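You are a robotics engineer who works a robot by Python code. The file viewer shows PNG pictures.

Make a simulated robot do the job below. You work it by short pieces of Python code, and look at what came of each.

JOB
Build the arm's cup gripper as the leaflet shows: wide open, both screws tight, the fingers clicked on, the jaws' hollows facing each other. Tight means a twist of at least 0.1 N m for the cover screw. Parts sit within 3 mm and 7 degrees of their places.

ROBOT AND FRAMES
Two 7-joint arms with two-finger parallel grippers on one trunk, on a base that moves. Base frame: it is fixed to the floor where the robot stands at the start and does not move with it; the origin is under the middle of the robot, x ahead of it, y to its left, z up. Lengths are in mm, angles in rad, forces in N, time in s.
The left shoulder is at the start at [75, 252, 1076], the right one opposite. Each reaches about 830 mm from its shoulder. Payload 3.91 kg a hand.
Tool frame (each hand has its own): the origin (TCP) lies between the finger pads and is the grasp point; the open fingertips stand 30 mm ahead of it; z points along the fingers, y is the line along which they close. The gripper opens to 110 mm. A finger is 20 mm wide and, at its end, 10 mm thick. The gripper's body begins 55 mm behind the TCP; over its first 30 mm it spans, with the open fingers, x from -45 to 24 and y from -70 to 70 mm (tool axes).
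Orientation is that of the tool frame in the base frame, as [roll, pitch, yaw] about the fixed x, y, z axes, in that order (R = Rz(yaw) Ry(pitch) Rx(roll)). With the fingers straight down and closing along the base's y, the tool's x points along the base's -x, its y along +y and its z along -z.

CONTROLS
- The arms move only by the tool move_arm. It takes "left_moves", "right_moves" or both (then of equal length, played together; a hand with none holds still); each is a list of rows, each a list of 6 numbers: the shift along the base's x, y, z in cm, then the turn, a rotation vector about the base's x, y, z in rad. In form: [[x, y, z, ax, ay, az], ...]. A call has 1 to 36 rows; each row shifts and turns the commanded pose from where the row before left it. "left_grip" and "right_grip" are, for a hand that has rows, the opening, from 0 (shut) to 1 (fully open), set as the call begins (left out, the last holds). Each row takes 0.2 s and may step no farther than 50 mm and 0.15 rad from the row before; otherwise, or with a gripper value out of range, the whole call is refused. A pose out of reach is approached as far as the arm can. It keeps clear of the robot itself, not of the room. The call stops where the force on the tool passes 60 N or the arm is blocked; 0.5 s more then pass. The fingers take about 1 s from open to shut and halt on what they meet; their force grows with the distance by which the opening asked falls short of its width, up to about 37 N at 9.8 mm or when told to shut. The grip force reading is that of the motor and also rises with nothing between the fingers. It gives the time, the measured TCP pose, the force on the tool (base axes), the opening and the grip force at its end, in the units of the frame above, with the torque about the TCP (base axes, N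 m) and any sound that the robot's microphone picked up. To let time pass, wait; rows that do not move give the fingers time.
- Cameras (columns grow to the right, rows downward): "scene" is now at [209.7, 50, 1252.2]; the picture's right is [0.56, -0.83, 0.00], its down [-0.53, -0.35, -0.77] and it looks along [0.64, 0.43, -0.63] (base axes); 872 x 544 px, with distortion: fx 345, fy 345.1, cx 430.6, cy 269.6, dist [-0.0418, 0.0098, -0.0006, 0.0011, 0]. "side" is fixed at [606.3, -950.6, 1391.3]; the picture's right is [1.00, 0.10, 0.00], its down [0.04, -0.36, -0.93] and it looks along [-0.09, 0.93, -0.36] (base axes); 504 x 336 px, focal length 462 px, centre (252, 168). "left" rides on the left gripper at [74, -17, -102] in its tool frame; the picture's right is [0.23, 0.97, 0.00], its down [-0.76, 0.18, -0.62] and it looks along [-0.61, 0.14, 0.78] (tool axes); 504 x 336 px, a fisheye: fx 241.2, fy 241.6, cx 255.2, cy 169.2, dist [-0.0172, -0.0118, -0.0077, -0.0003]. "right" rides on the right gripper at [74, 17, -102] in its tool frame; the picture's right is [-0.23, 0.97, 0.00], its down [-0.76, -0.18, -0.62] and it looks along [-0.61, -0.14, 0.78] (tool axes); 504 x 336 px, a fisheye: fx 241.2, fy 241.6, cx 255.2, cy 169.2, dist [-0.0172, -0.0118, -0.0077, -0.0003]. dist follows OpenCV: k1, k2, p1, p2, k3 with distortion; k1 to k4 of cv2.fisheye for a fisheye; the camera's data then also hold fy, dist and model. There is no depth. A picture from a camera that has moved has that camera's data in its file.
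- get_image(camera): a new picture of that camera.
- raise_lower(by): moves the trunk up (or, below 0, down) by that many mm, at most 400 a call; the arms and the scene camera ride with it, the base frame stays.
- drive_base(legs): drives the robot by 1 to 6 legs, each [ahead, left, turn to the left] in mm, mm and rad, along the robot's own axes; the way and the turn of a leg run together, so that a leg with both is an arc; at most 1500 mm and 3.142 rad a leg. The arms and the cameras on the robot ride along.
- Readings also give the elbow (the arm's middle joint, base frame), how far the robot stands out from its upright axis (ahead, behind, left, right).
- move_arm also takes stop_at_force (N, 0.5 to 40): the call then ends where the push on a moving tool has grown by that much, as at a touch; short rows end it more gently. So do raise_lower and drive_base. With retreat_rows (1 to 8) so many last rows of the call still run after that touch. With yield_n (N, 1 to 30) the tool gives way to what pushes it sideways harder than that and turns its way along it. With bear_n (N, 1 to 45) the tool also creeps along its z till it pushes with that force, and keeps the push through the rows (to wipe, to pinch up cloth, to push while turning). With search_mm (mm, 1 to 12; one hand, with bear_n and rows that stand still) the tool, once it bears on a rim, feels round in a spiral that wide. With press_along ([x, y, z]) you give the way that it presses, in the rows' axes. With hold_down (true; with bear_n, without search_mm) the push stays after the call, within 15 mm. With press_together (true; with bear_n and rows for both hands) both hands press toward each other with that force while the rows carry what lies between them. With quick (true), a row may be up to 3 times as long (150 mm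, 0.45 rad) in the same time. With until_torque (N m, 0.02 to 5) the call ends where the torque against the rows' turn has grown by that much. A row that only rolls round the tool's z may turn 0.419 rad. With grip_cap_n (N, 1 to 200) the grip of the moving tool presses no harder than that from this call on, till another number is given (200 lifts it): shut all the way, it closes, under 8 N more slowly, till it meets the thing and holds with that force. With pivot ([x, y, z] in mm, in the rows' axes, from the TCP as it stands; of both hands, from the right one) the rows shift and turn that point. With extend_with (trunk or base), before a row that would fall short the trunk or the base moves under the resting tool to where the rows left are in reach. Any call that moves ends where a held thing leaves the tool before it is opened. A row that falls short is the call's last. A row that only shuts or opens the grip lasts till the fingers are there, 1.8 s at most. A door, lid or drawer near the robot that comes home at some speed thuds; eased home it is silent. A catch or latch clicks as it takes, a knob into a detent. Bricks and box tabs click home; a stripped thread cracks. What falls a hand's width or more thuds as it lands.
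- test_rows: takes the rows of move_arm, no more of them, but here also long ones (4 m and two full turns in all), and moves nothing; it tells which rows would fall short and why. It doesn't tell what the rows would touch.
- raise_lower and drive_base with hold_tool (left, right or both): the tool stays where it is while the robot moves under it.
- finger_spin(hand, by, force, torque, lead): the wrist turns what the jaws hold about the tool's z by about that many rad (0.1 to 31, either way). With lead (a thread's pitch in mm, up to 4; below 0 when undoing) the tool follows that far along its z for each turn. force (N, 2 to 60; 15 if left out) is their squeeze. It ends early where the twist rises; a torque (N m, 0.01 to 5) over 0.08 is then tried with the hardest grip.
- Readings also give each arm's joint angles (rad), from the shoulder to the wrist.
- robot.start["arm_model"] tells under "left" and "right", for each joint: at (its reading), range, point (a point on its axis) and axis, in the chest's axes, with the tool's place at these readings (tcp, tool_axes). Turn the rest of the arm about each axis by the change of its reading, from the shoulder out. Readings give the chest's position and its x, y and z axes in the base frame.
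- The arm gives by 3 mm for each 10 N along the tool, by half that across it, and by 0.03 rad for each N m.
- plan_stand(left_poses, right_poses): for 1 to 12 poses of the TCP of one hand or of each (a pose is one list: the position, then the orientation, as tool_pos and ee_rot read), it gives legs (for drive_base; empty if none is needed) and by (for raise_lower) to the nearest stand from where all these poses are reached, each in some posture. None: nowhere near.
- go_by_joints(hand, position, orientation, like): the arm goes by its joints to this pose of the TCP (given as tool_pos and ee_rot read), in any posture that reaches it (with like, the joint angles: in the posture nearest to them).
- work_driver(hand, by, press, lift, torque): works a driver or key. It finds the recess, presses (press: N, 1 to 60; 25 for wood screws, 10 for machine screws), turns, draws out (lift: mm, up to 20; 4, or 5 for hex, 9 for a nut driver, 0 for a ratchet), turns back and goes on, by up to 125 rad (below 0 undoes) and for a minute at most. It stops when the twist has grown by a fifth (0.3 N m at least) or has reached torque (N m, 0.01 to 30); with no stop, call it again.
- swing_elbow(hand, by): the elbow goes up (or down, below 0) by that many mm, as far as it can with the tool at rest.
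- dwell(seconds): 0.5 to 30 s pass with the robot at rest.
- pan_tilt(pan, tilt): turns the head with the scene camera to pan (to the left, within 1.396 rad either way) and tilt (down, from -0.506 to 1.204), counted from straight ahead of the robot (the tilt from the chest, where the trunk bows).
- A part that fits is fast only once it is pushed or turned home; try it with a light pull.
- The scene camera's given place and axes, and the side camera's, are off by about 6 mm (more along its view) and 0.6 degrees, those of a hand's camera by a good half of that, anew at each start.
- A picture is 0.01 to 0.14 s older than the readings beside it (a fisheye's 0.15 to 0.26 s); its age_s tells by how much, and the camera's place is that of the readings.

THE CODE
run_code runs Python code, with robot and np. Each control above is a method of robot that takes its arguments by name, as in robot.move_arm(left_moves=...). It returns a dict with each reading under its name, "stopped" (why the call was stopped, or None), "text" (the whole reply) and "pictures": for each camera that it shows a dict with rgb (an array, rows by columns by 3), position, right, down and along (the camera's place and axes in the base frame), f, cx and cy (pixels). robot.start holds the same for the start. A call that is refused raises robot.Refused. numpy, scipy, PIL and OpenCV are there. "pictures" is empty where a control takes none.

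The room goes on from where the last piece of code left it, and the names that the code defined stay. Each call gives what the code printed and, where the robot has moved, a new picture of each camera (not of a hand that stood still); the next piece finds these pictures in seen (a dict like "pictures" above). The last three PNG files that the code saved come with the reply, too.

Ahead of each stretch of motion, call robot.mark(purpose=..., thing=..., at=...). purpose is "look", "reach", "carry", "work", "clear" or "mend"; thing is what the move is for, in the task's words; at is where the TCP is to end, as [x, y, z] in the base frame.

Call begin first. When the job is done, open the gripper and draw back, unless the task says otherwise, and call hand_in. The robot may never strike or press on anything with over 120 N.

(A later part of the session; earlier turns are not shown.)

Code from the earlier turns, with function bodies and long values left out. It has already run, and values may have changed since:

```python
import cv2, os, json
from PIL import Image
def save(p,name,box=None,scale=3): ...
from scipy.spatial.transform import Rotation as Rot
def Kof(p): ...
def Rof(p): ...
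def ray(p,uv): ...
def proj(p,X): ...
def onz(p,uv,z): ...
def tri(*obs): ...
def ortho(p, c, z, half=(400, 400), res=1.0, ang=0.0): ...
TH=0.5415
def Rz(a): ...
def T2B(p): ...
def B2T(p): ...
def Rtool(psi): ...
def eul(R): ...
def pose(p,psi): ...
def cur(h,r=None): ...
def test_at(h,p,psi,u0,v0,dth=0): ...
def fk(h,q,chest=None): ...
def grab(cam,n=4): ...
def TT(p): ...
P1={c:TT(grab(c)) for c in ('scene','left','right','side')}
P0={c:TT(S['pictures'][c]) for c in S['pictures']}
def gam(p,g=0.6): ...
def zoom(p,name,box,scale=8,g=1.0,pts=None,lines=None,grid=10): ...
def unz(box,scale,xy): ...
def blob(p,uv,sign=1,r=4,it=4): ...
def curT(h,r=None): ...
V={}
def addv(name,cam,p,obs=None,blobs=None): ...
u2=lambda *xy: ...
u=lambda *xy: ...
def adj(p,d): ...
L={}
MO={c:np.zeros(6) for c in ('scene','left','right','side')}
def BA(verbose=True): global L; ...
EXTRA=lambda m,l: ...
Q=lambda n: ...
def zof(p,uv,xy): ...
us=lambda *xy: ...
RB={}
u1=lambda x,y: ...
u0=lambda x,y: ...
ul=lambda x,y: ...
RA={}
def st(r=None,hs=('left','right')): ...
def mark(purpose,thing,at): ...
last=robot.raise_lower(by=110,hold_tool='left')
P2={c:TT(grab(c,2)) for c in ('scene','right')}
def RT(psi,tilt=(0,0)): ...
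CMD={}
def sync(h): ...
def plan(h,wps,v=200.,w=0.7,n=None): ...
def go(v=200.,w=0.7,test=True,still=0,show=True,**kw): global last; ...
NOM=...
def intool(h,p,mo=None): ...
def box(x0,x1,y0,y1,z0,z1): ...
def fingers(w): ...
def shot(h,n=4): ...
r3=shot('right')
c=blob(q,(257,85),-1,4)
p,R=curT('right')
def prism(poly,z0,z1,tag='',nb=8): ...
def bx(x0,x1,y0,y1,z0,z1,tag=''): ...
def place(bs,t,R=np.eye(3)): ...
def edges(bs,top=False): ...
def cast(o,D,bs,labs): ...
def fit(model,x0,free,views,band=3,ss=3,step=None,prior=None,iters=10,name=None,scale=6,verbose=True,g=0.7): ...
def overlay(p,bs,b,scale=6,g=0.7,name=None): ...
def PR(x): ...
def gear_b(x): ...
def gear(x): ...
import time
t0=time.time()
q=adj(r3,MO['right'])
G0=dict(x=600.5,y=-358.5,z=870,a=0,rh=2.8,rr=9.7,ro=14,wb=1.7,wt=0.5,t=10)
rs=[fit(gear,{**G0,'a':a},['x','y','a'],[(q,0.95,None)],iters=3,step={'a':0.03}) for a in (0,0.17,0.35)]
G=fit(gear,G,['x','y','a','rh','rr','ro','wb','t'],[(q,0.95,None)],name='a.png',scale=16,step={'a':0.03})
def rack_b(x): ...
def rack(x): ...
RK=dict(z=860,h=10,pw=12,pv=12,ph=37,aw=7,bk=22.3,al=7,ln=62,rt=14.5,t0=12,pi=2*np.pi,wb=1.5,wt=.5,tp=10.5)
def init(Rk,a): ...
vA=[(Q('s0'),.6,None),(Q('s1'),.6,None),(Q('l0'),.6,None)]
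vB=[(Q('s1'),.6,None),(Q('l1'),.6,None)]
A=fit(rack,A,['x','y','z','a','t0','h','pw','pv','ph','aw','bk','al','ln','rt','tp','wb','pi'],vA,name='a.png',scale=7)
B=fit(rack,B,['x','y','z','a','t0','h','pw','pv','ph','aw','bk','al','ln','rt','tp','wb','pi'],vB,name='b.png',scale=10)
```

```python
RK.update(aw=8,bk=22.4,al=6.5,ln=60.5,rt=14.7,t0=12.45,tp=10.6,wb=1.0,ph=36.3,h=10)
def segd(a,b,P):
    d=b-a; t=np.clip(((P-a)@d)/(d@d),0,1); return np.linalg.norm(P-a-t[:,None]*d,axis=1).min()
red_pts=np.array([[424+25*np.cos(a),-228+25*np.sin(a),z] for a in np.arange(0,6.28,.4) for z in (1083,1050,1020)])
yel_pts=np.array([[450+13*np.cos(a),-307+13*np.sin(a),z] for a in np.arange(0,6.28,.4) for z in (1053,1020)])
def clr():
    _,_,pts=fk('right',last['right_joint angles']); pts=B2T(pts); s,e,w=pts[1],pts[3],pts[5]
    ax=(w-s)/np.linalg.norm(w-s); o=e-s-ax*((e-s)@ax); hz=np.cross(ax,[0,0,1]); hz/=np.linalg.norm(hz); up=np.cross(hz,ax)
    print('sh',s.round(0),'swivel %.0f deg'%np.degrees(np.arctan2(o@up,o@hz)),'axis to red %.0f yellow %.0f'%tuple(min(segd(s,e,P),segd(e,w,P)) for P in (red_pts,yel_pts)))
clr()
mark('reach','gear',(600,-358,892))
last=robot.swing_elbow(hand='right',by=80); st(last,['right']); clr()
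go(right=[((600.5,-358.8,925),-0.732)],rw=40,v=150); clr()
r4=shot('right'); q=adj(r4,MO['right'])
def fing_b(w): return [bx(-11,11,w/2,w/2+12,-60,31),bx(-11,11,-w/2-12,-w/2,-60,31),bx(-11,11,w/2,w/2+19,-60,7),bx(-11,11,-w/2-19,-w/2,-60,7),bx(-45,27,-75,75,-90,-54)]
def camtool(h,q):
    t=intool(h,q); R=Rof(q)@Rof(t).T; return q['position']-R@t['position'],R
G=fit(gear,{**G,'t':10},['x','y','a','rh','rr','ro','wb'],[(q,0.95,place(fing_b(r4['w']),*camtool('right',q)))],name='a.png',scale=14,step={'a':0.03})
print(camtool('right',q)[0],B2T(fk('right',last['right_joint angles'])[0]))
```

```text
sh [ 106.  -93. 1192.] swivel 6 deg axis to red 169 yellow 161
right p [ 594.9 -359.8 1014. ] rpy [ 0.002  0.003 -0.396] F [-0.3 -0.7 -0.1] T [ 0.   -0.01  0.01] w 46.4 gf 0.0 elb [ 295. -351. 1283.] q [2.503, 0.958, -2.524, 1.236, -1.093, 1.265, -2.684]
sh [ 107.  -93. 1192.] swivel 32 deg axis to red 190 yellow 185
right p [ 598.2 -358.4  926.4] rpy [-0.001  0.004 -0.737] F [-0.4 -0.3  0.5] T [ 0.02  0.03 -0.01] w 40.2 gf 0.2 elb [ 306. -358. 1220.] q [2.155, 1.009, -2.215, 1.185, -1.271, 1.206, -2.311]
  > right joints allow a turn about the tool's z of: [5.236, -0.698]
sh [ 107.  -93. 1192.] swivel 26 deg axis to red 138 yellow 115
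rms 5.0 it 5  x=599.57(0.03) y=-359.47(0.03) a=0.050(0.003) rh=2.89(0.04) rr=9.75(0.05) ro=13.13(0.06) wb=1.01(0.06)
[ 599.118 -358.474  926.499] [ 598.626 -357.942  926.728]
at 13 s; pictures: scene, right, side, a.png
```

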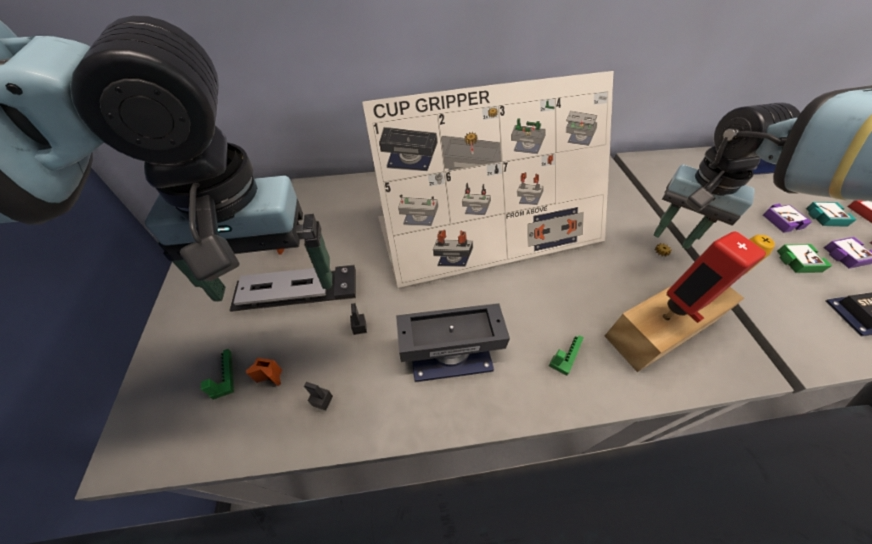

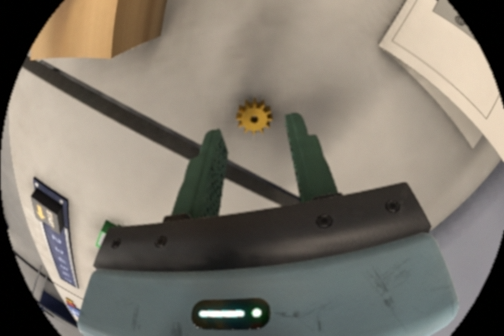

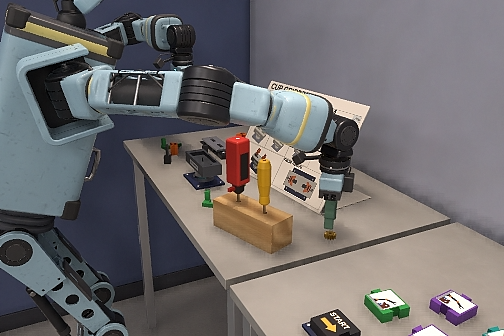

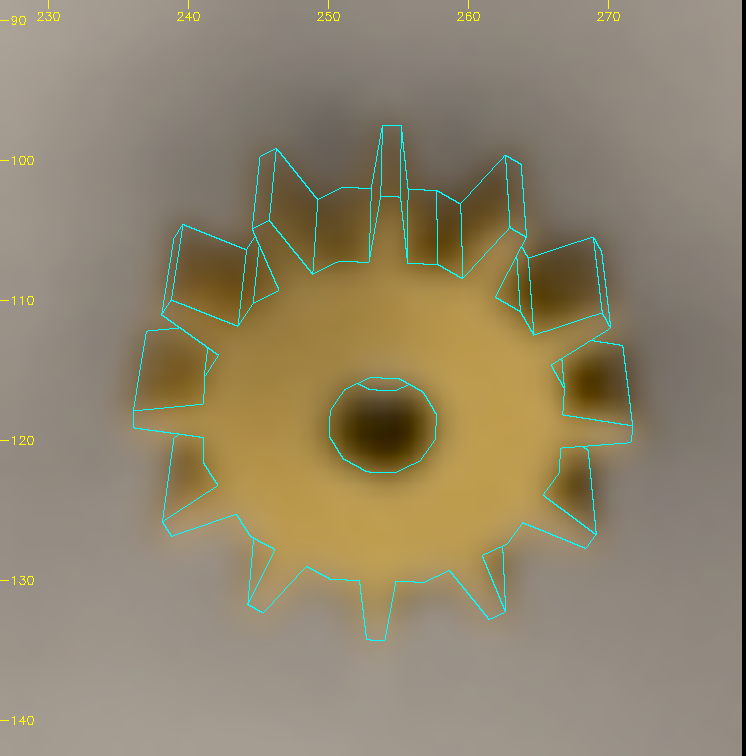

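```python
CMD['right']=(np.array([598.7,-358.3,926.5]),CMD['right'][1])
go(right=[((598.8,-359.7,891.5),-0.735)],v=100)
def grip(h,w,cap=None,show=True):
    global last
    kw={h+'_moves':[[0]*6],h+'_grip':w/110.}
    if cap: kw['grip_cap_n']=cap
    last=robot.move_arm(**kw)
    if show: st(last,[h])
grip('right',0,22); clr()
r5=shot('right'); q=intool('right',r5)
FL=np.diag([-1.,1,-1])
def handcam(h,p):
    # camera in the 'hand' frame: origin TCP, x away from the camera, y as tool y, z up
    t=intool(h,p); q=dict(t)
    for k in ('position','right','down','along'): q[k]=FL@t[k]
    return q
def fing_h(w): return place(fing_b(w),(0,0,0),FL)
GH=fit(gear,{**G,'x':0,'y':0.7,'z':-21.5,'a':0.262},['x','y','z','a'],[(handcam('right',r5),0.95,fing_h(r5['w']+1))],name='a.png',scale=14,step={'a':0.03})
```

```text
right p [ 600.1 -360.   892.6] rpy [-0.001  0.002 -0.735] F [ 0.8 -0.1 -0.8] T [-0.02  0.   -0.03] w 40.2 gf 0.1 elb [ 312. -354. 1199.] q [2.039, 0.998, -2.143, 1.14, -1.297, 1.162, -2.325]
  > right joints allow a turn about the tool's z of: [5.411, -0.698]
right p [ 600.  -360.1  892.5] rpy [-0.001  0.002 -0.735] F [ 0.  -0.1  0.2] T [0.01 0.04 0.02] w 26.0 gf 20.8 elb [ 312. -354. 1199.] q [2.039, 0.998, -2.145, 1.14, -1.297, 1.161, -2.325]
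  > left_mean force: [0.03, 0.0, 0.25]
  > right_mean force: [0.27, 0.0, 0.23]
  > right joints allow a turn about the tool's z of: [5.411, -0.698]
sh [ 107.  -93. 1192.] swivel 26 deg axis to red 123 yellow 90
rms 5.6 it 4  x=0.01(0.14) y=0.86(0.05) z=-21.46(0.23) a=0.264(0.003)
at 15 s; pictures: scene, right, side, a.png
```

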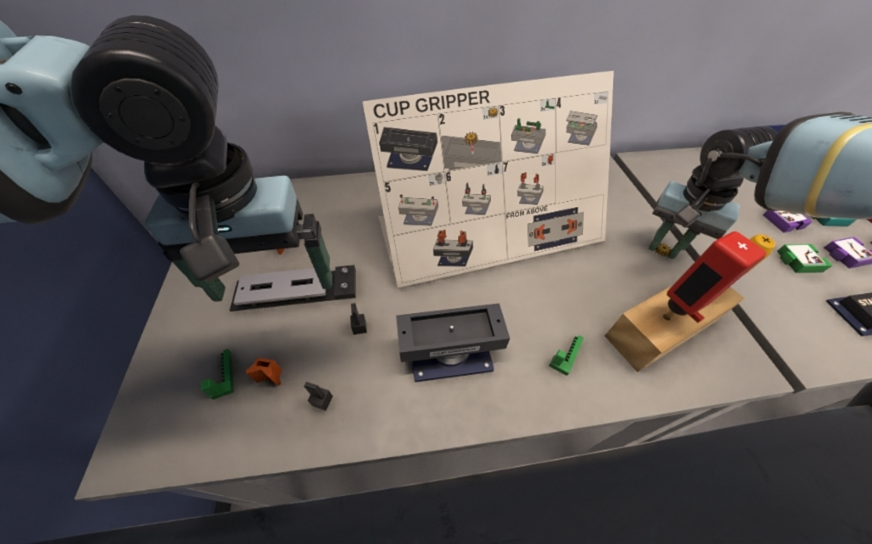

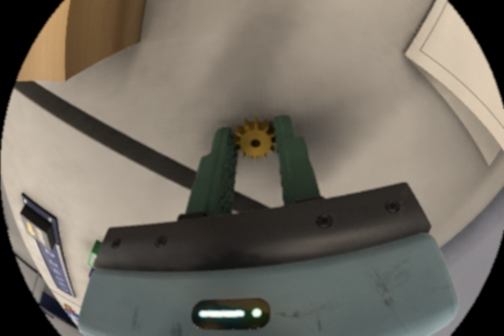

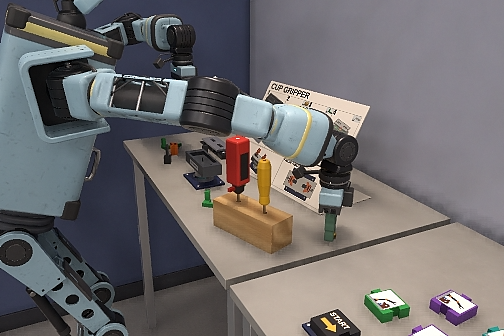

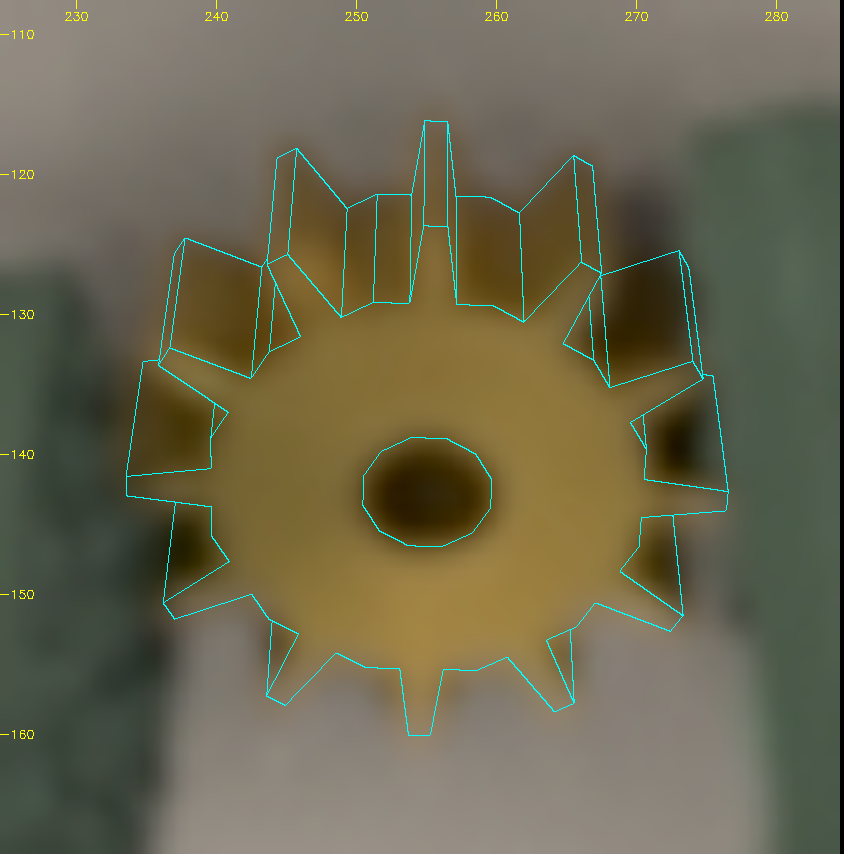

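```python
FY={'right':[(proj(handcam('right',r5),[GH['x'],GH['y'],GH['z']]),GH['z'],None,0.)],'left':[]}
def EXTRA(m,l):
    out=[]
    for h in FY:
        for uv,z,x,y in FY[h]:
            P=onz(intool(h,P1[h],m[h]),uv,-z)
            if y is not None: out.append([(P[1]-y)/0.15])
            if x is not None: out.append([(-P[0]-x)/0.5])
    return out
mark('carry','gear',(449.4,87.5,953.5))
go(right=[((590,-345,1000),None),((560,-170,1035),-0.5),((470,55,1010),-0.25),((449.4,87.5,974),-0.22)],v=220); clr()
r6=shot('right'); q=adj(r6,MO['right'])
zoom(q,'a.png',(110,70,400,220),5,0.6,pts=[L[k] for k in L])
print(camtool('right',q)[0],B2T(fk('right',last['right_joint angles'])[0]))
```

```text
right p [450.3  87.1 975.3] rpy [ 0.001  0.003 -0.221] F [-0.2  0.   0.9] T [-0.02 -0.03 -0.02] w 25.7 gf 20.7 elb [ 412. -197. 1280.] q [2.251, 0.415, -2.005, 2.032, -1.424, 1.175, -1.382]
  > right joints allow a turn about the tool's z of: [4.712, -1.571]
sh [ 107.  -93. 1192.] swivel 24 deg axis to red 185 yellow 249
[449.976  87.424 976.456] [449.258  88.    975.933]
at 18 s; pictures: scene, right, side, a.png
```

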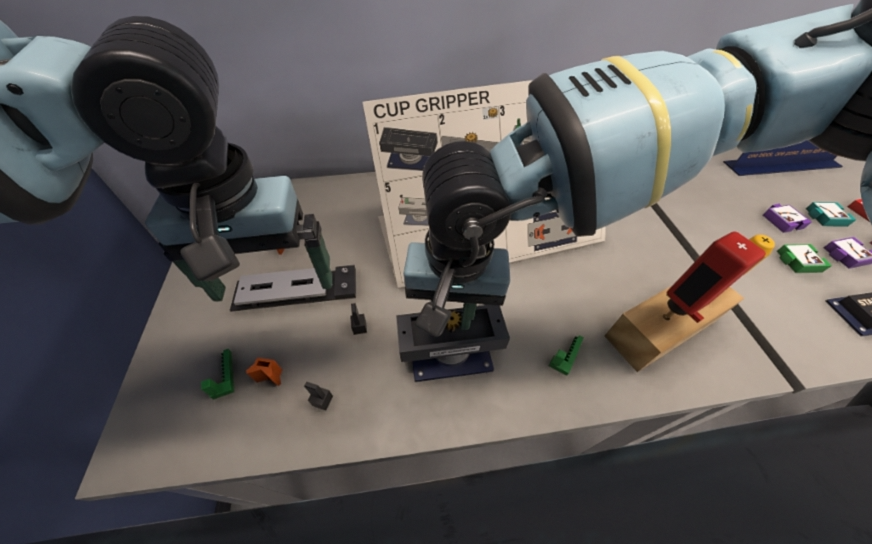

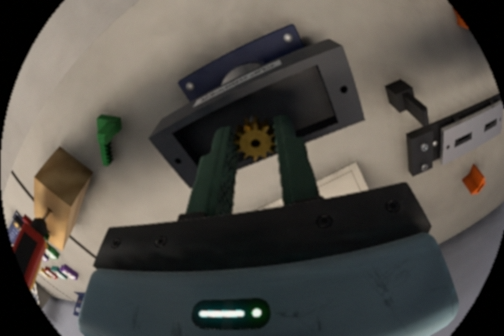

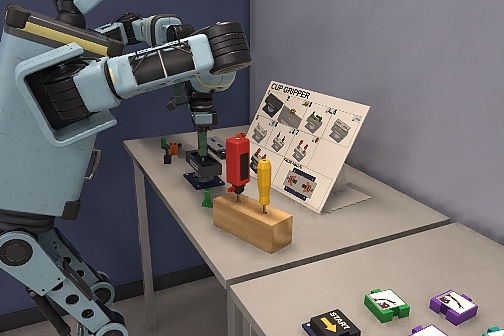

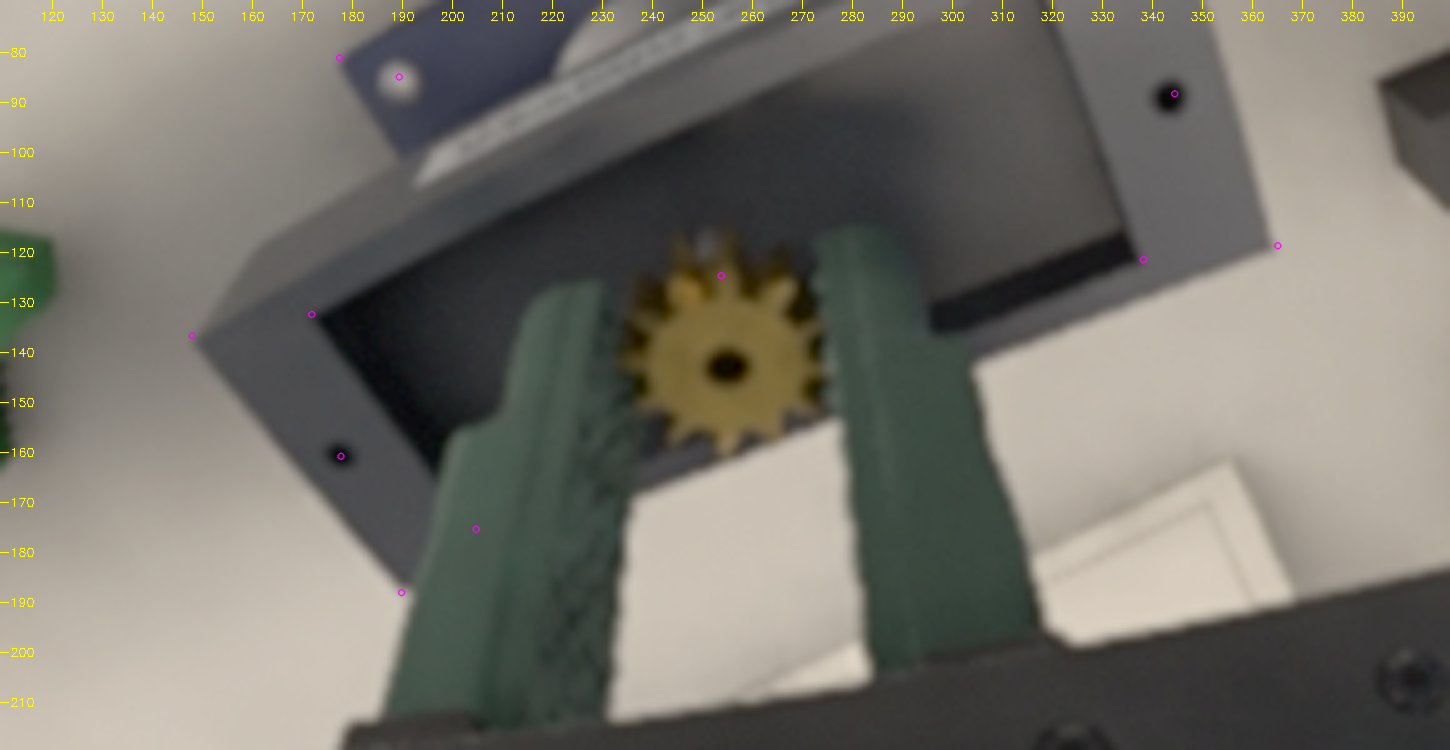

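```python
BL=dict(hL=(-1,2.2),hR=(-1,2.2),pin=(1,2.3),bL=(1,3.8),bR=(1,3.8),chL=(-1,2.5),chR=(-1,2.5),s1=(1,5.3),s2=(1,5.3),tb=(1,3.5))
def autov(name,cam,p,keys):
    q=adj(p,MO[cam]); b={}
    for k in keys:
        uv=proj(q,L[k]); r=BL[k][1]*q['f']/np.linalg.norm(L[k]-q['position'])+1.3
        b[k]=(uv,BL[k][0],r)
    addv(name,cam,p,None,b)
autov('r6','right',r6,['hL','hR','bL','bR','chR','s1','s2','tb'])
u=lambda *xy:unz((110,70),5,xy)
addv('r6','right',r6,dict(oNR=u(193,340),iNR=u(313,317),oFL=u(1273,248),iFL=u(1139,261)))
autov('r2','right',P2['right'],['hL','hR','pin','bL','bR','s1','s2','tb'])
autov('s2','scene',P2['scene'],['hL','hR','pin','bL','bR','s1','s2','tb','chL'])
addv('r3','right',r3,dict(gear0=(256.9,86.2)));addv('r4','right',r4,dict(gear0=proj(adj(r4,MO['right']),[G['x'],G['y'],870])))
addv('s1','scene',P1['scene'],dict(gear0=unz((702,200),12,(261,219))))
addv('r2','right',P2['right'],None,dict(gear0=((123.5,143),-1,1.5)))
BA()
for k in ('hL','hR','pin','gear0','s1','s2','chL','chR','trR'): print(k,L[k].round(1))
def circ(c,r,n=12): return [(c[0]+r*np.cos(a),c[1]+r*np.sin(a)) for a in np.arange(n)*2*np.pi/n]
def disc(c,r,z0,z1,tag,flat=True):
    b=prism(circ(c,r),z0,z1,tag)
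    b['lab']=[tag]*len(b['lab']) if flat else [tag+'t']+[tag+'s']*(len(b['lab'])-1)
    return b
def hous_b(x):
    W,Ln,w,l,d=x['W'],x['L'],x['w'],x['l'],x['d']
    bs=[bx(-W,W,l,Ln,-x['H'],0,'o'),bx(-W,W,-Ln,-l,-x['H'],0,'o'),bx(-W,-w,-l,l,-x['H'],0,'o'),bx(w,W,-l,l,-x['H'],0,'o'),bx(-w,w,-l,l,-x['H'],-d,'f')]
    bs[0]['lab'][2]='i0';bs[1]['lab'][4]='i1';bs[2]['lab'][3]='i2';bs[3]['lab'][5]='i3'
    return bs+[disc((0,x['hh']),2.1,-1,0.02,'h'),disc((0,-x['hh']),2.1,-1,0.02,'h')]
def hous(x): return place(hous_b(x),(x['x'],x['y'],x['z']),PR(x))
def handpose(h,q):
    p,R=camtool(h,q); return p,R@FL
H=dict(x=449.4,y=87.5,z=L['hL'][2],a=0.007,W=28.7,L=75.5,w=22.6,l=55.5,d=10.5,H=30,hh=67)
ex6=place(fing_h(27)+[bx(-15,15,-15,15,-33,-20)],*handpose('right',Q('r6')))
H=fit(hous,H,list(H),[(Q('s1'),.6,None),(Q('l1'),.6,None),(Q('l0'),.6,None),(Q('r1'),.95,None),(Q('r6'),.95,ex6)],ss=2,iters=6)
overlay(Q('r6'),hous(H),(130,20,380,200),5,0.6,'a.png')
GH=fit(gear,GH,['x','y','z','a'],[(handcam('right',r6),0.95,fing_h(r5['w']+1))],step={'a':0.03})
p,R=handpose('right',Q('r6')); print('hand',p,'gear',p+R@[GH['x'],GH['y'],GH['z']-10])
```

```text
blob moved r6 s2 [424.437 175.278] [424.21  166.858]
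blob moved s2 tb [331.172 281.675] [330.425 284.733]
s1 rms 0.17 [0.1 0.3 0.2] [0.1 0.2 0.2] []
l1 rms 0.28 [-0.2 -0.2 -0.5] [ 0.5 -0.5  0.3] [('cNR', array([-0.7, -1.1]))]
r1 rms 0.36 [ 0.4 -0.2  0.1] [ 0.1 -0.  -0.2] [('oNR', array([-0.3,  1.7]))]
l0 rms 0.16 [0.1 0.4 0.9] [-0.7  0.1 -0.6] []
s0 rms 0.24 [-0.1 -0.3 -0.5] [ 0.5 -0.3  0.1] []
r3 rms 0.11 [-0.5 -0.3 -0.1] [ 0.3 -0.5 -0.2] []
r6 rms 1.63 [ 0.7  0.  -0.1] [-0.1 -1.3 -0.2] [('s2', array([-0.4, -8. ]))]
r2 rms 0.12 [-0.2  0.1 -0.3] [-0.5  1.6  0.3] []
s2 rms 0.68 [ 0.  -0.1  0.2] [-0.6  0.1 -0.6] [('tb', array([-0.6,  2.8]))]
r4 rms 0.02 [0.  0.1 0. ] [-0.1  0.   0. ] []
scene [ 1.6 -2.  -0.2] [-1.3 -0.4 -7.1]
left [-0.9  1.6  3.3] [-2.4 -4.4 -2.7]
right [ 1.1 -1.7 -3.6] [-3.  -4.6 -1.9]
side [-0. -0. -0.] [0. 0. 0.]
hL [448.8 153.6 933.2]
hR [450.2  19.7 933.2]
pin [449.3  86.7 932.6]
gear0 [ 598.6 -359.5  871.8]
s1 [579.4 248.8 880. ]
s2 [613.3 248.9 880. ]
chL [595.2 423.4 879.4]
chR [596.5 290.2 879.5]
trR [565.2 232.2 861.3]
rms 9.8 it 5  x=449.35(0.03) y=86.64(0.02) z=933.08(0.04) a=0.010(0.000) W=28.73(0.02) L=75.81(0.03) w=22.70(0.05) l=55.69(0.05) d=11.05(0.15) H=31.73(0.18) hh=66.89(0.07)
rms 11.7 it 7  x=-3.30(0.33) y=0.92(0.11) z=-15.91(0.53) a=0.269(0.007)
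hand [450.166  87.923 976.557] gear [447.025  89.558 950.666]
at 18 s; pictures: a.png
```

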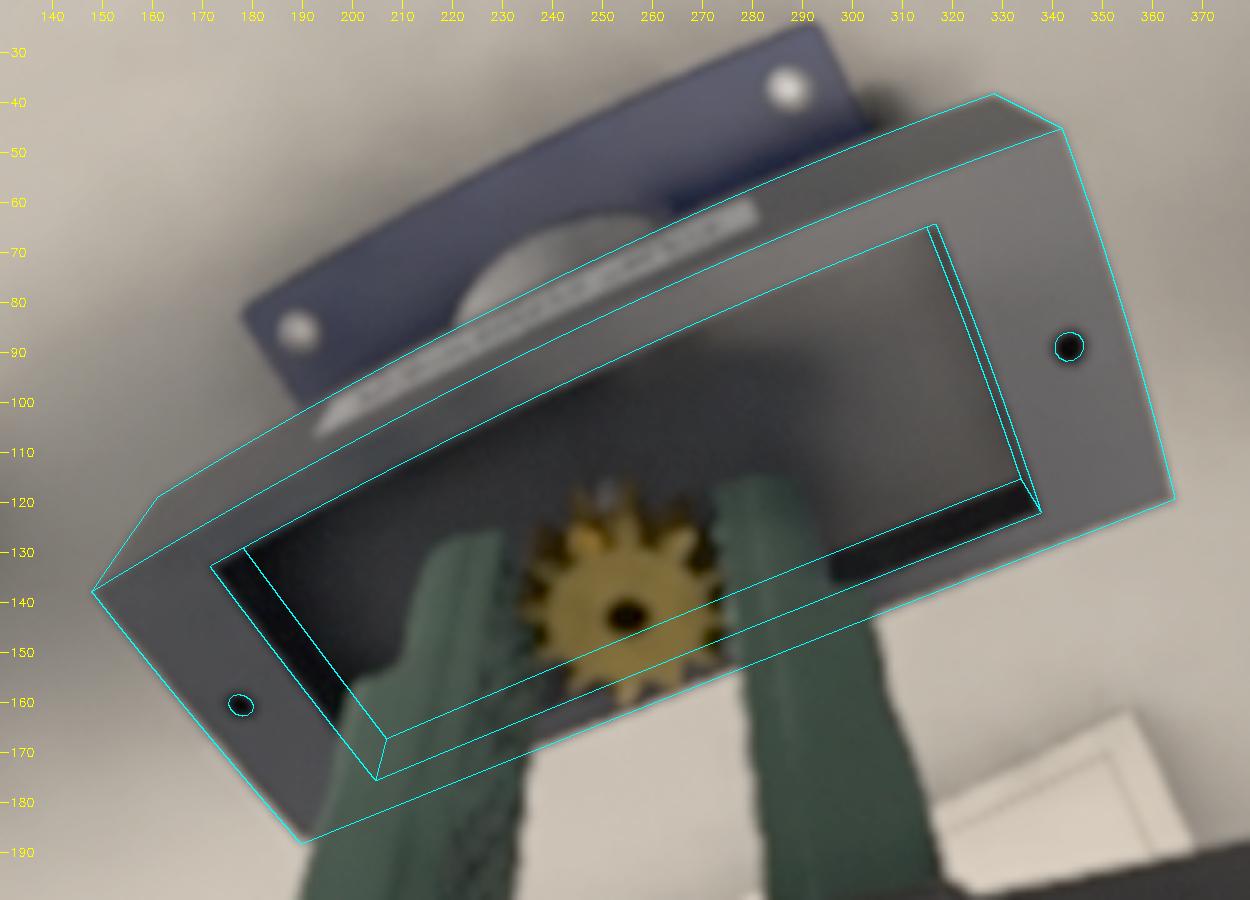

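```python
del V['r6']['obs']['s2'],V['s2']['obs']['tb']
BA(False)
H=fit(hous,H,['x','y','z','a'],[(Q('s1'),.6,None),(Q('l1'),.6,None),(Q('l0'),.6,None),(Q('r1'),.95,None),(Q('r6'),.95,ex6)],ss=2,iters=5)
hc=handcam('right',r6); uv=blob(hc,(255,143),-1,6); g=onz(hc,uv,-21.3); print(uv,g)
p,R=handpose('right',Q('r6')); gw=p+R@(g-[0,0,10]); ctr=(L['hL']+L['hR'])/2
print('hand',p,'gear bottom',gw,'pin',L['pin'],ctr,MO)
d=ctr-gw
CMD['right']=(p,CMD['right'][1])
tgt=p+[d[0],d[1],0]
go(right=[((tgt[0],tgt[1],p[2]-7),None),((tgt[0],tgt[1],952.5),None)],v=15,stop_at_force=4)
r7=shot('right'); zoom(r7,'a.png',(150,60,360,210),6,0.6);
```

```text
rms 9.9 it 4  x=449.40(0.03) y=86.68(0.02) z=933.05(0.04) a=0.009(0.000)
[255.025 142.981] [  0.09    0.004 -21.3  ]
hand [450.18   87.923 976.624] gear bottom [450.131  87.918 945.323] pin [449.285  86.732 932.61 ] [449.513  86.635 933.211] {'scene': array([ 1.575, -1.895, -0.201, -0.001, -0.001, -0.007]), 'left': array([-0.887,  1.663,  3.3  , -0.002, -0.004, -0.003]), 'right': array([ 1.021, -1.79 , -3.628, -0.003, -0.004, -0.002]), 'side': array([ 0., -0., -0.,  0.,  0.,  0.])}
STOPPED: stopped in row 10 (right hand): the force on the tool changed by as much as was asked; the commanded pose now lies on the row's line, as far along as the tool got
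right p [449.8  87.  954.5] rpy [ 0.001  0.002 -0.221] F [0.3 0.4 0.3] T [ 0.02 -0.02  0.04] w 25.7 gf 21.4 elb [ 419. -197. 1267.] q [2.21, 0.408, -2.032, 2.026, -1.478, 1.15, -1.365]
  > right joints allow a turn about the tool's z of: [4.538, -1.571]
  > stopped in row 10 (right hand): the force on the tool changed by as much as was asked; the commanded pose now lies on the row's line, as far along as the tool got
at 21 s; pictures: scene, right, side, a.png
```

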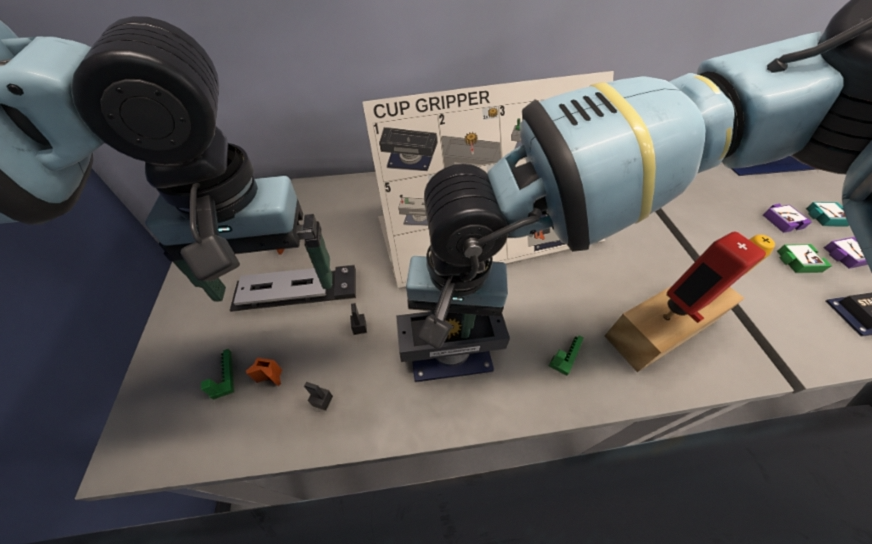

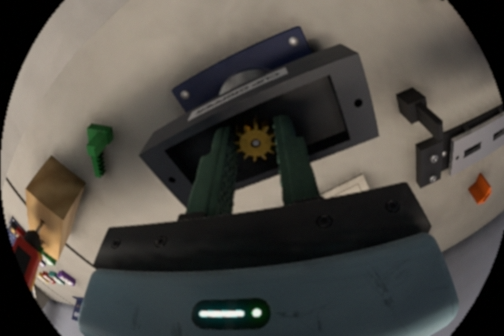

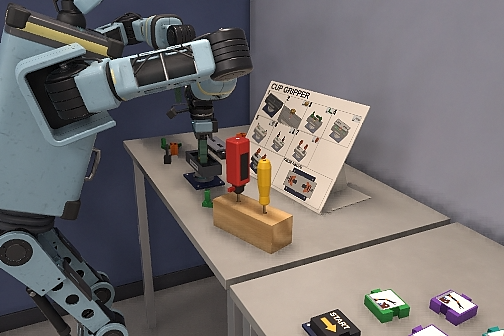

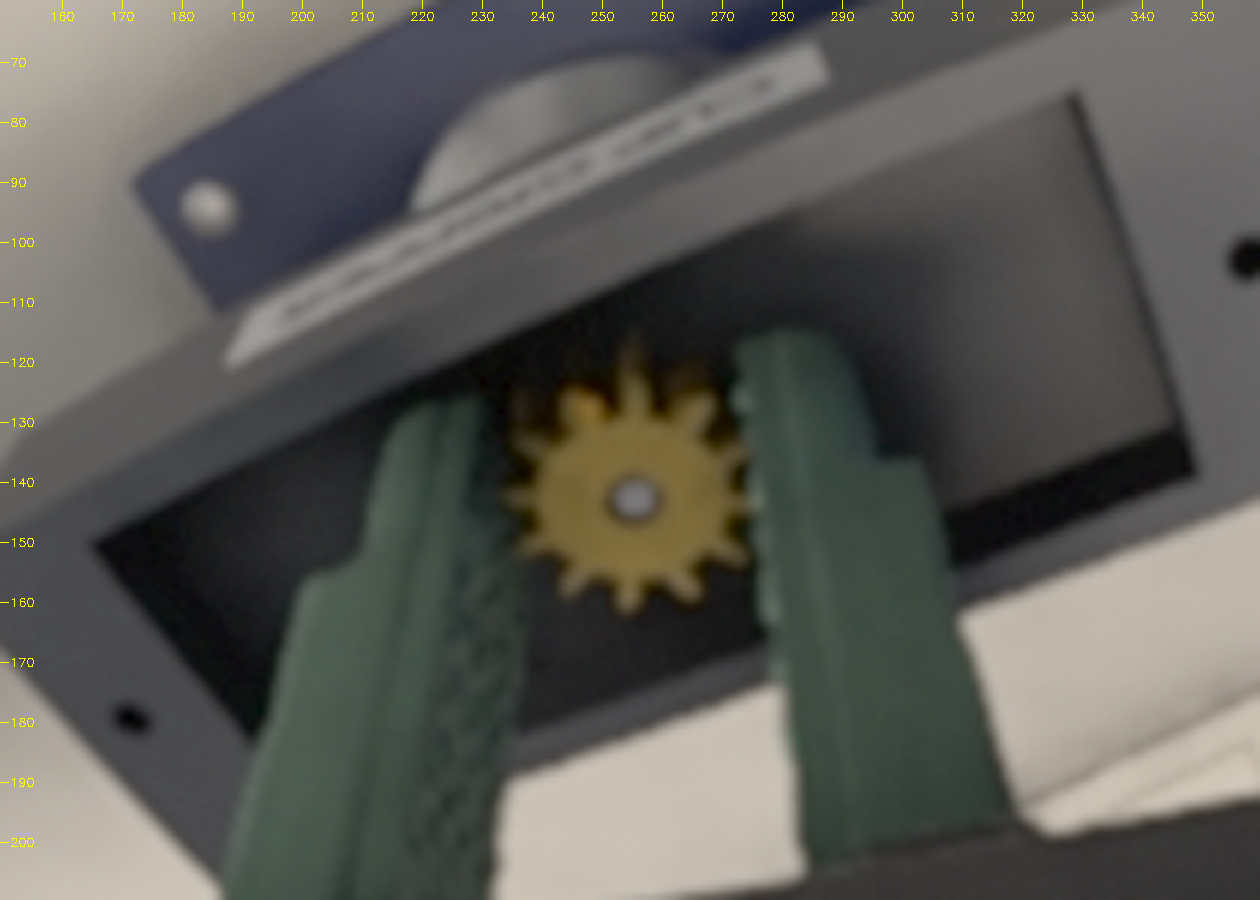

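```python
autov('r7','right',r7,['hL','hR','pin','bL','bR','s1'])
mark('clear','gear',(449.5,87,985))
grip('right',33,show=False)
mark('reach','first rack',(404.5,-68.5,905))
go(right=[((449,85,985),None),((415,-45,985),0.6),((404.5,-68.8,945),0.869)],v=170); clr()
r8=shot('right'); q=adj(r8,MO['right'])
zoom(q,'a.png',(180,40,480,220),5,0.6,pts=[L[k] for k in L]);
```

```text
right p [405.8 -69.2 942.9] rpy [ 0.004 -0.004  0.869] F [0.4 0.3 0.6] T [-0.01  0.01  0.02] w 32.9 gf 0.1 elb [ 319. -346. 1245.] q [2.251, 0.946, -2.166, 2.339, -1.662, 1.201, -2.639]
  > right joints allow a turn about the tool's z of: [5.585, -0.349]
sh [ 105.  -93. 1194.] swivel 19 deg axis to red 105 yellow 182
at 24 s; pictures: scene, right, side, a.png
```

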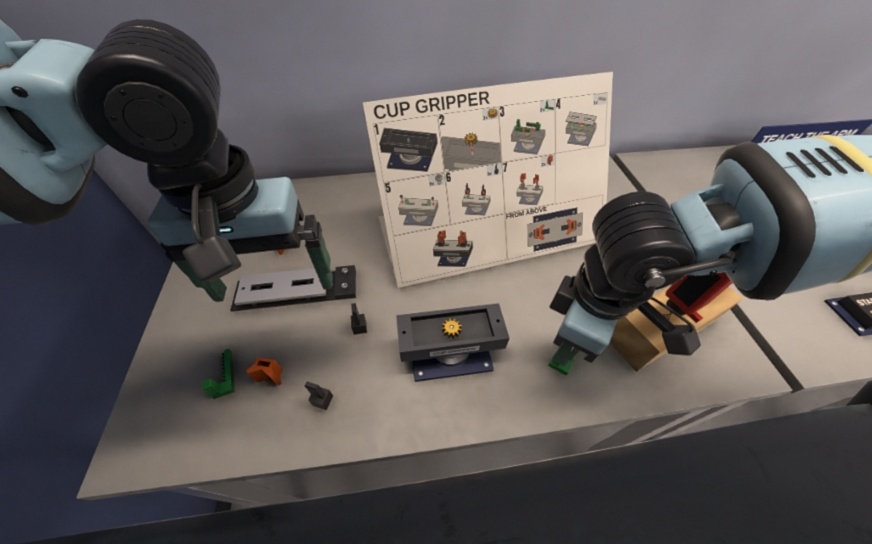

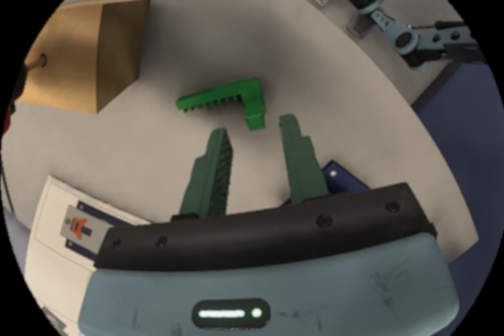

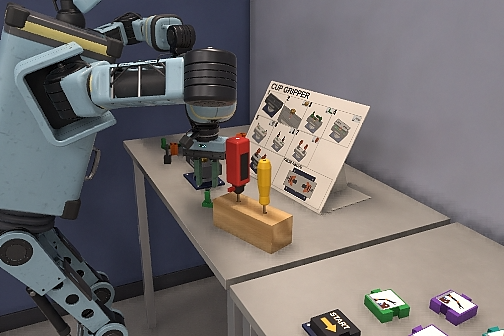

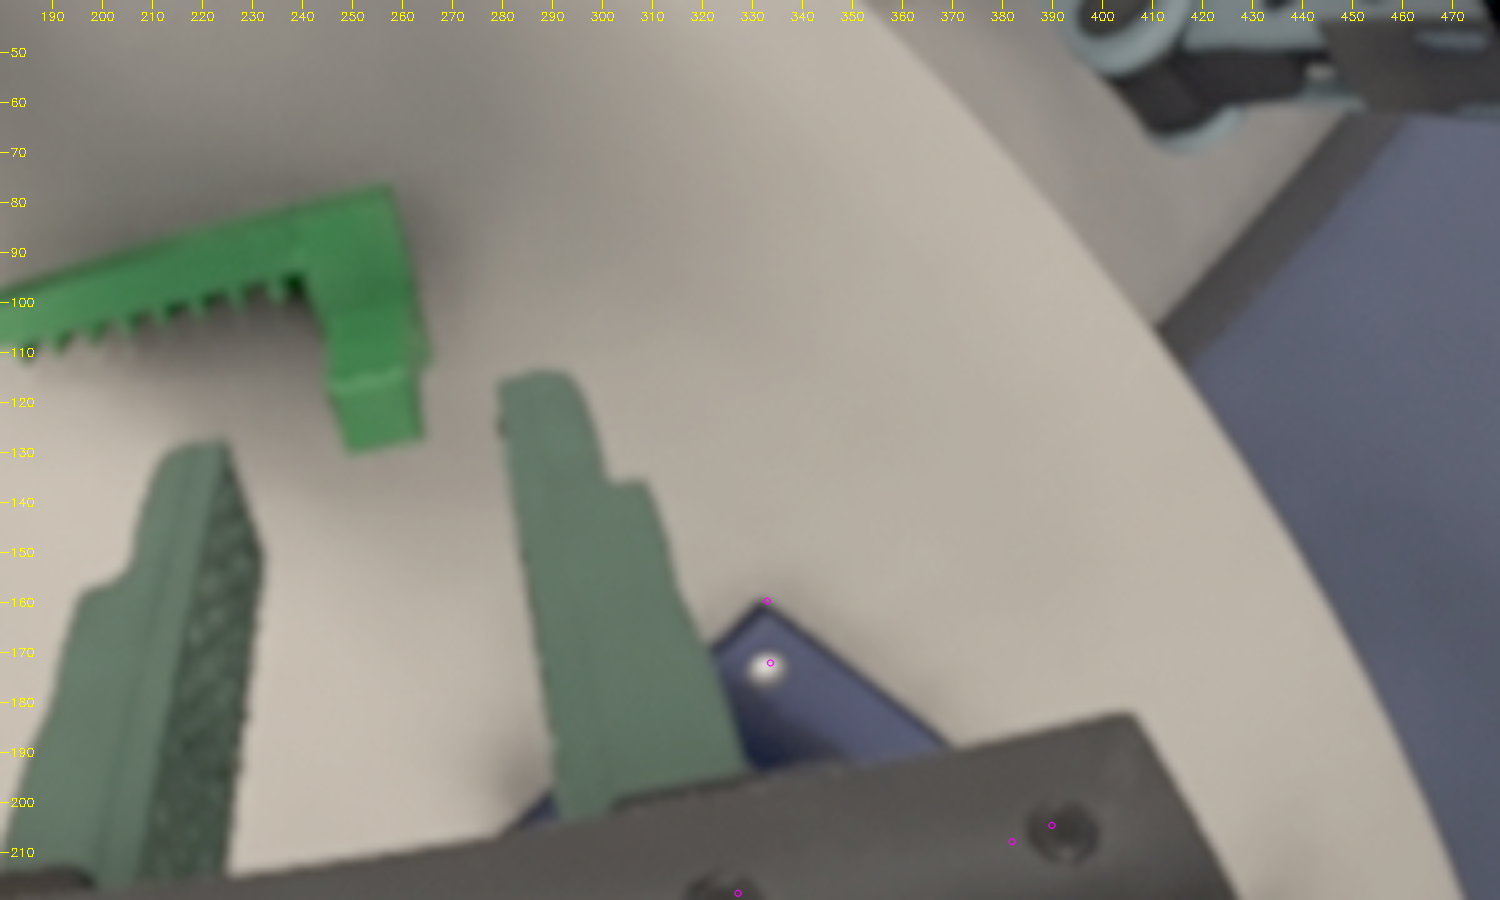

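```python
autov('r8','right',r8,['bR']); BA(False); print(MO['right'],L['hL'],L['hR'],L['trR'])
def clr(q=None):
    _,_,pts=fk('right',last['right_joint angles'] if q is None else q); pts=B2T(pts); s,e,w=pts[1],pts[3],pts[5]
    ax=(w-s)/np.linalg.norm(w-s); o=e-s-ax*((e-s)@ax); hz=np.cross(ax,[0,0,1]); hz/=np.linalg.norm(hz); up=np.cross(hz,ax)
    print('swivel %.0f deg'%np.degrees(np.arctan2(o@up,o@hz)),'axis to red %.0f yellow %.0f'%tuple(min(segd(s,e,P),segd(e,pts[4],P),segd(pts[4],w,P)) for P in (red_pts,yel_pts)))
def ik(h,p,R,q0=None,n=12):
    q=np.array(last[h+'_joint angles'] if q0 is None else q0,float)
    p0,R0,_=fk(h,q); p1=T2B(p); R1=Rz(TH)@(RT(R) if np.isscalar(R) else R); rv=Rot.from_matrix(R1@R0.T).as_rotvec()
    for s in list(np.linspace(0,1,n+1)[1:])+[1,1]:
        pt=p0+(p1-p0)*s; Rt=Rot.from_rotvec(rv*s).as_matrix()@R0
        def e(q):
            a,b,_=fk(h,q); return np.r_[(a-pt)/300,Rot.from_matrix(b@Rt.T).as_rotvec()]
        e0=e(q); J=np.stack([(e(q+1e-4*np.eye(7)[i])-e0)/1e-4 for i in range(7)],1); q=q-np.linalg.pinv(J)@e0
    return q
clr(); clr(ik('right',(404.5,-68.8,905),0.869))
A=fit(rack,{**RK,'x':404.6,'y':-68.8,'z':861,'a':-0.702},['x','y','z','a'],[(Q('r8'),.95,None),(Q('s0'),.6,None),(Q('s1'),.6,None),(Q('l0'),.6,None)],name='a.png',scale=5)
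A2=fit(rack,A,['x','y','a'],[(Q('r8'),.95,None)])
p,R=handpose('right',Q('r8')); print(p,Rot.from_matrix(R).as_euler('xyz'))
```

```text
[ 1.128 -1.333 -3.931 -0.004 -0.004 -0.002] [449.213 153.795 933.389] [450.575  19.791 933.321] [565.698 232.469 861.532]
swivel 19 deg axis to red 101 yellow 173
swivel 20 deg axis to red 73 yellow 149
rms 5.5 it 4  x=405.15(0.03) y=-69.07(0.02) z=860.22(0.06) a=-0.702(0.001)
rms 6.7 it 4  x=405.15(0.07) y=-69.14(0.06) a=-0.700(0.002)
[405.306 -68.892 943.007] [ 0.004 -0.003  0.868]
at 24 s; pictures: a.png
```

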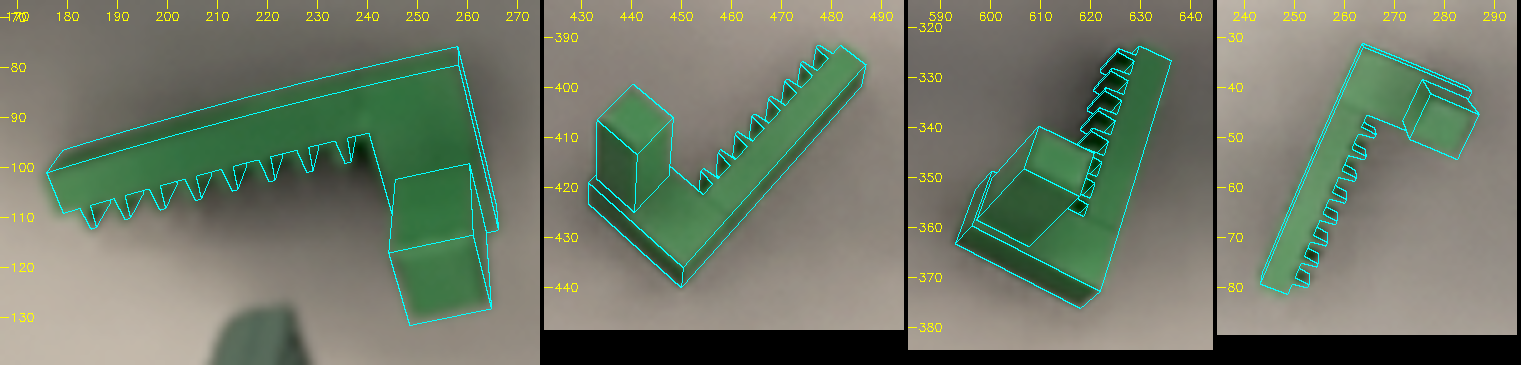

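```python
CMD['right']=(p,CMD['right'][1])
last=robot.swing_elbow(hand='right',by=45); clr()
go(right=[((405.1,-69.1,905),0.869)],v=100); clr()
grip('right',0,30)
r9=shot('right'); hc=handcam('right',r9)
print(handpose('right',adj(r9,MO['right']))[0])
AH=fit(rack,{**RK,'x':0,'y':0,'z':-44.6,'a':-np.pi/2},['x','y','a'],[(hc,.95,fing_h(r9['w']+1))],name='a.png',scale=10)
```

```text
swivel 28 deg axis to red 115 yellow 195
right p [405.3 -69.9 905.6] rpy [ 0.002 -0.005  0.865] F [-0.2 -0.8 -0.1] T [-0.01  0.02 -0.02] w 32.9 gf 0.1 elb [ 337. -330. 1243.] q [2.258, 0.876, -2.309, 2.309, -1.747, 1.072, -2.59]
  > right joints allow a turn about the tool's z of: [5.585, -0.349]
swivel 25 deg axis to red 78 yellow 157
right p [404.5 -69.2 904.3] rpy [ 0.002 -0.005  0.865] F [-0.9 -0.5  0.1] T [-0.03 -0.01  0.04] w 11.1 gf 26.4 elb [ 337. -330. 1243.] q [2.257, 0.874, -2.311, 2.307, -1.751, 1.07, -2.588]
  > left_mean force: [-0.11, 0.0, 0.0]
  > right_mean force: [-0.03, 0.31, -0.12]
  > right joints allow a turn about the tool's z of: [5.585, -0.349]
[406.3   -69.667 905.105]
rms 5.3 it 4  x=-0.55(0.06) y=-0.47(0.05) a=-1.566(0.002)
at 27 s; pictures: scene, right, side, a.png
```

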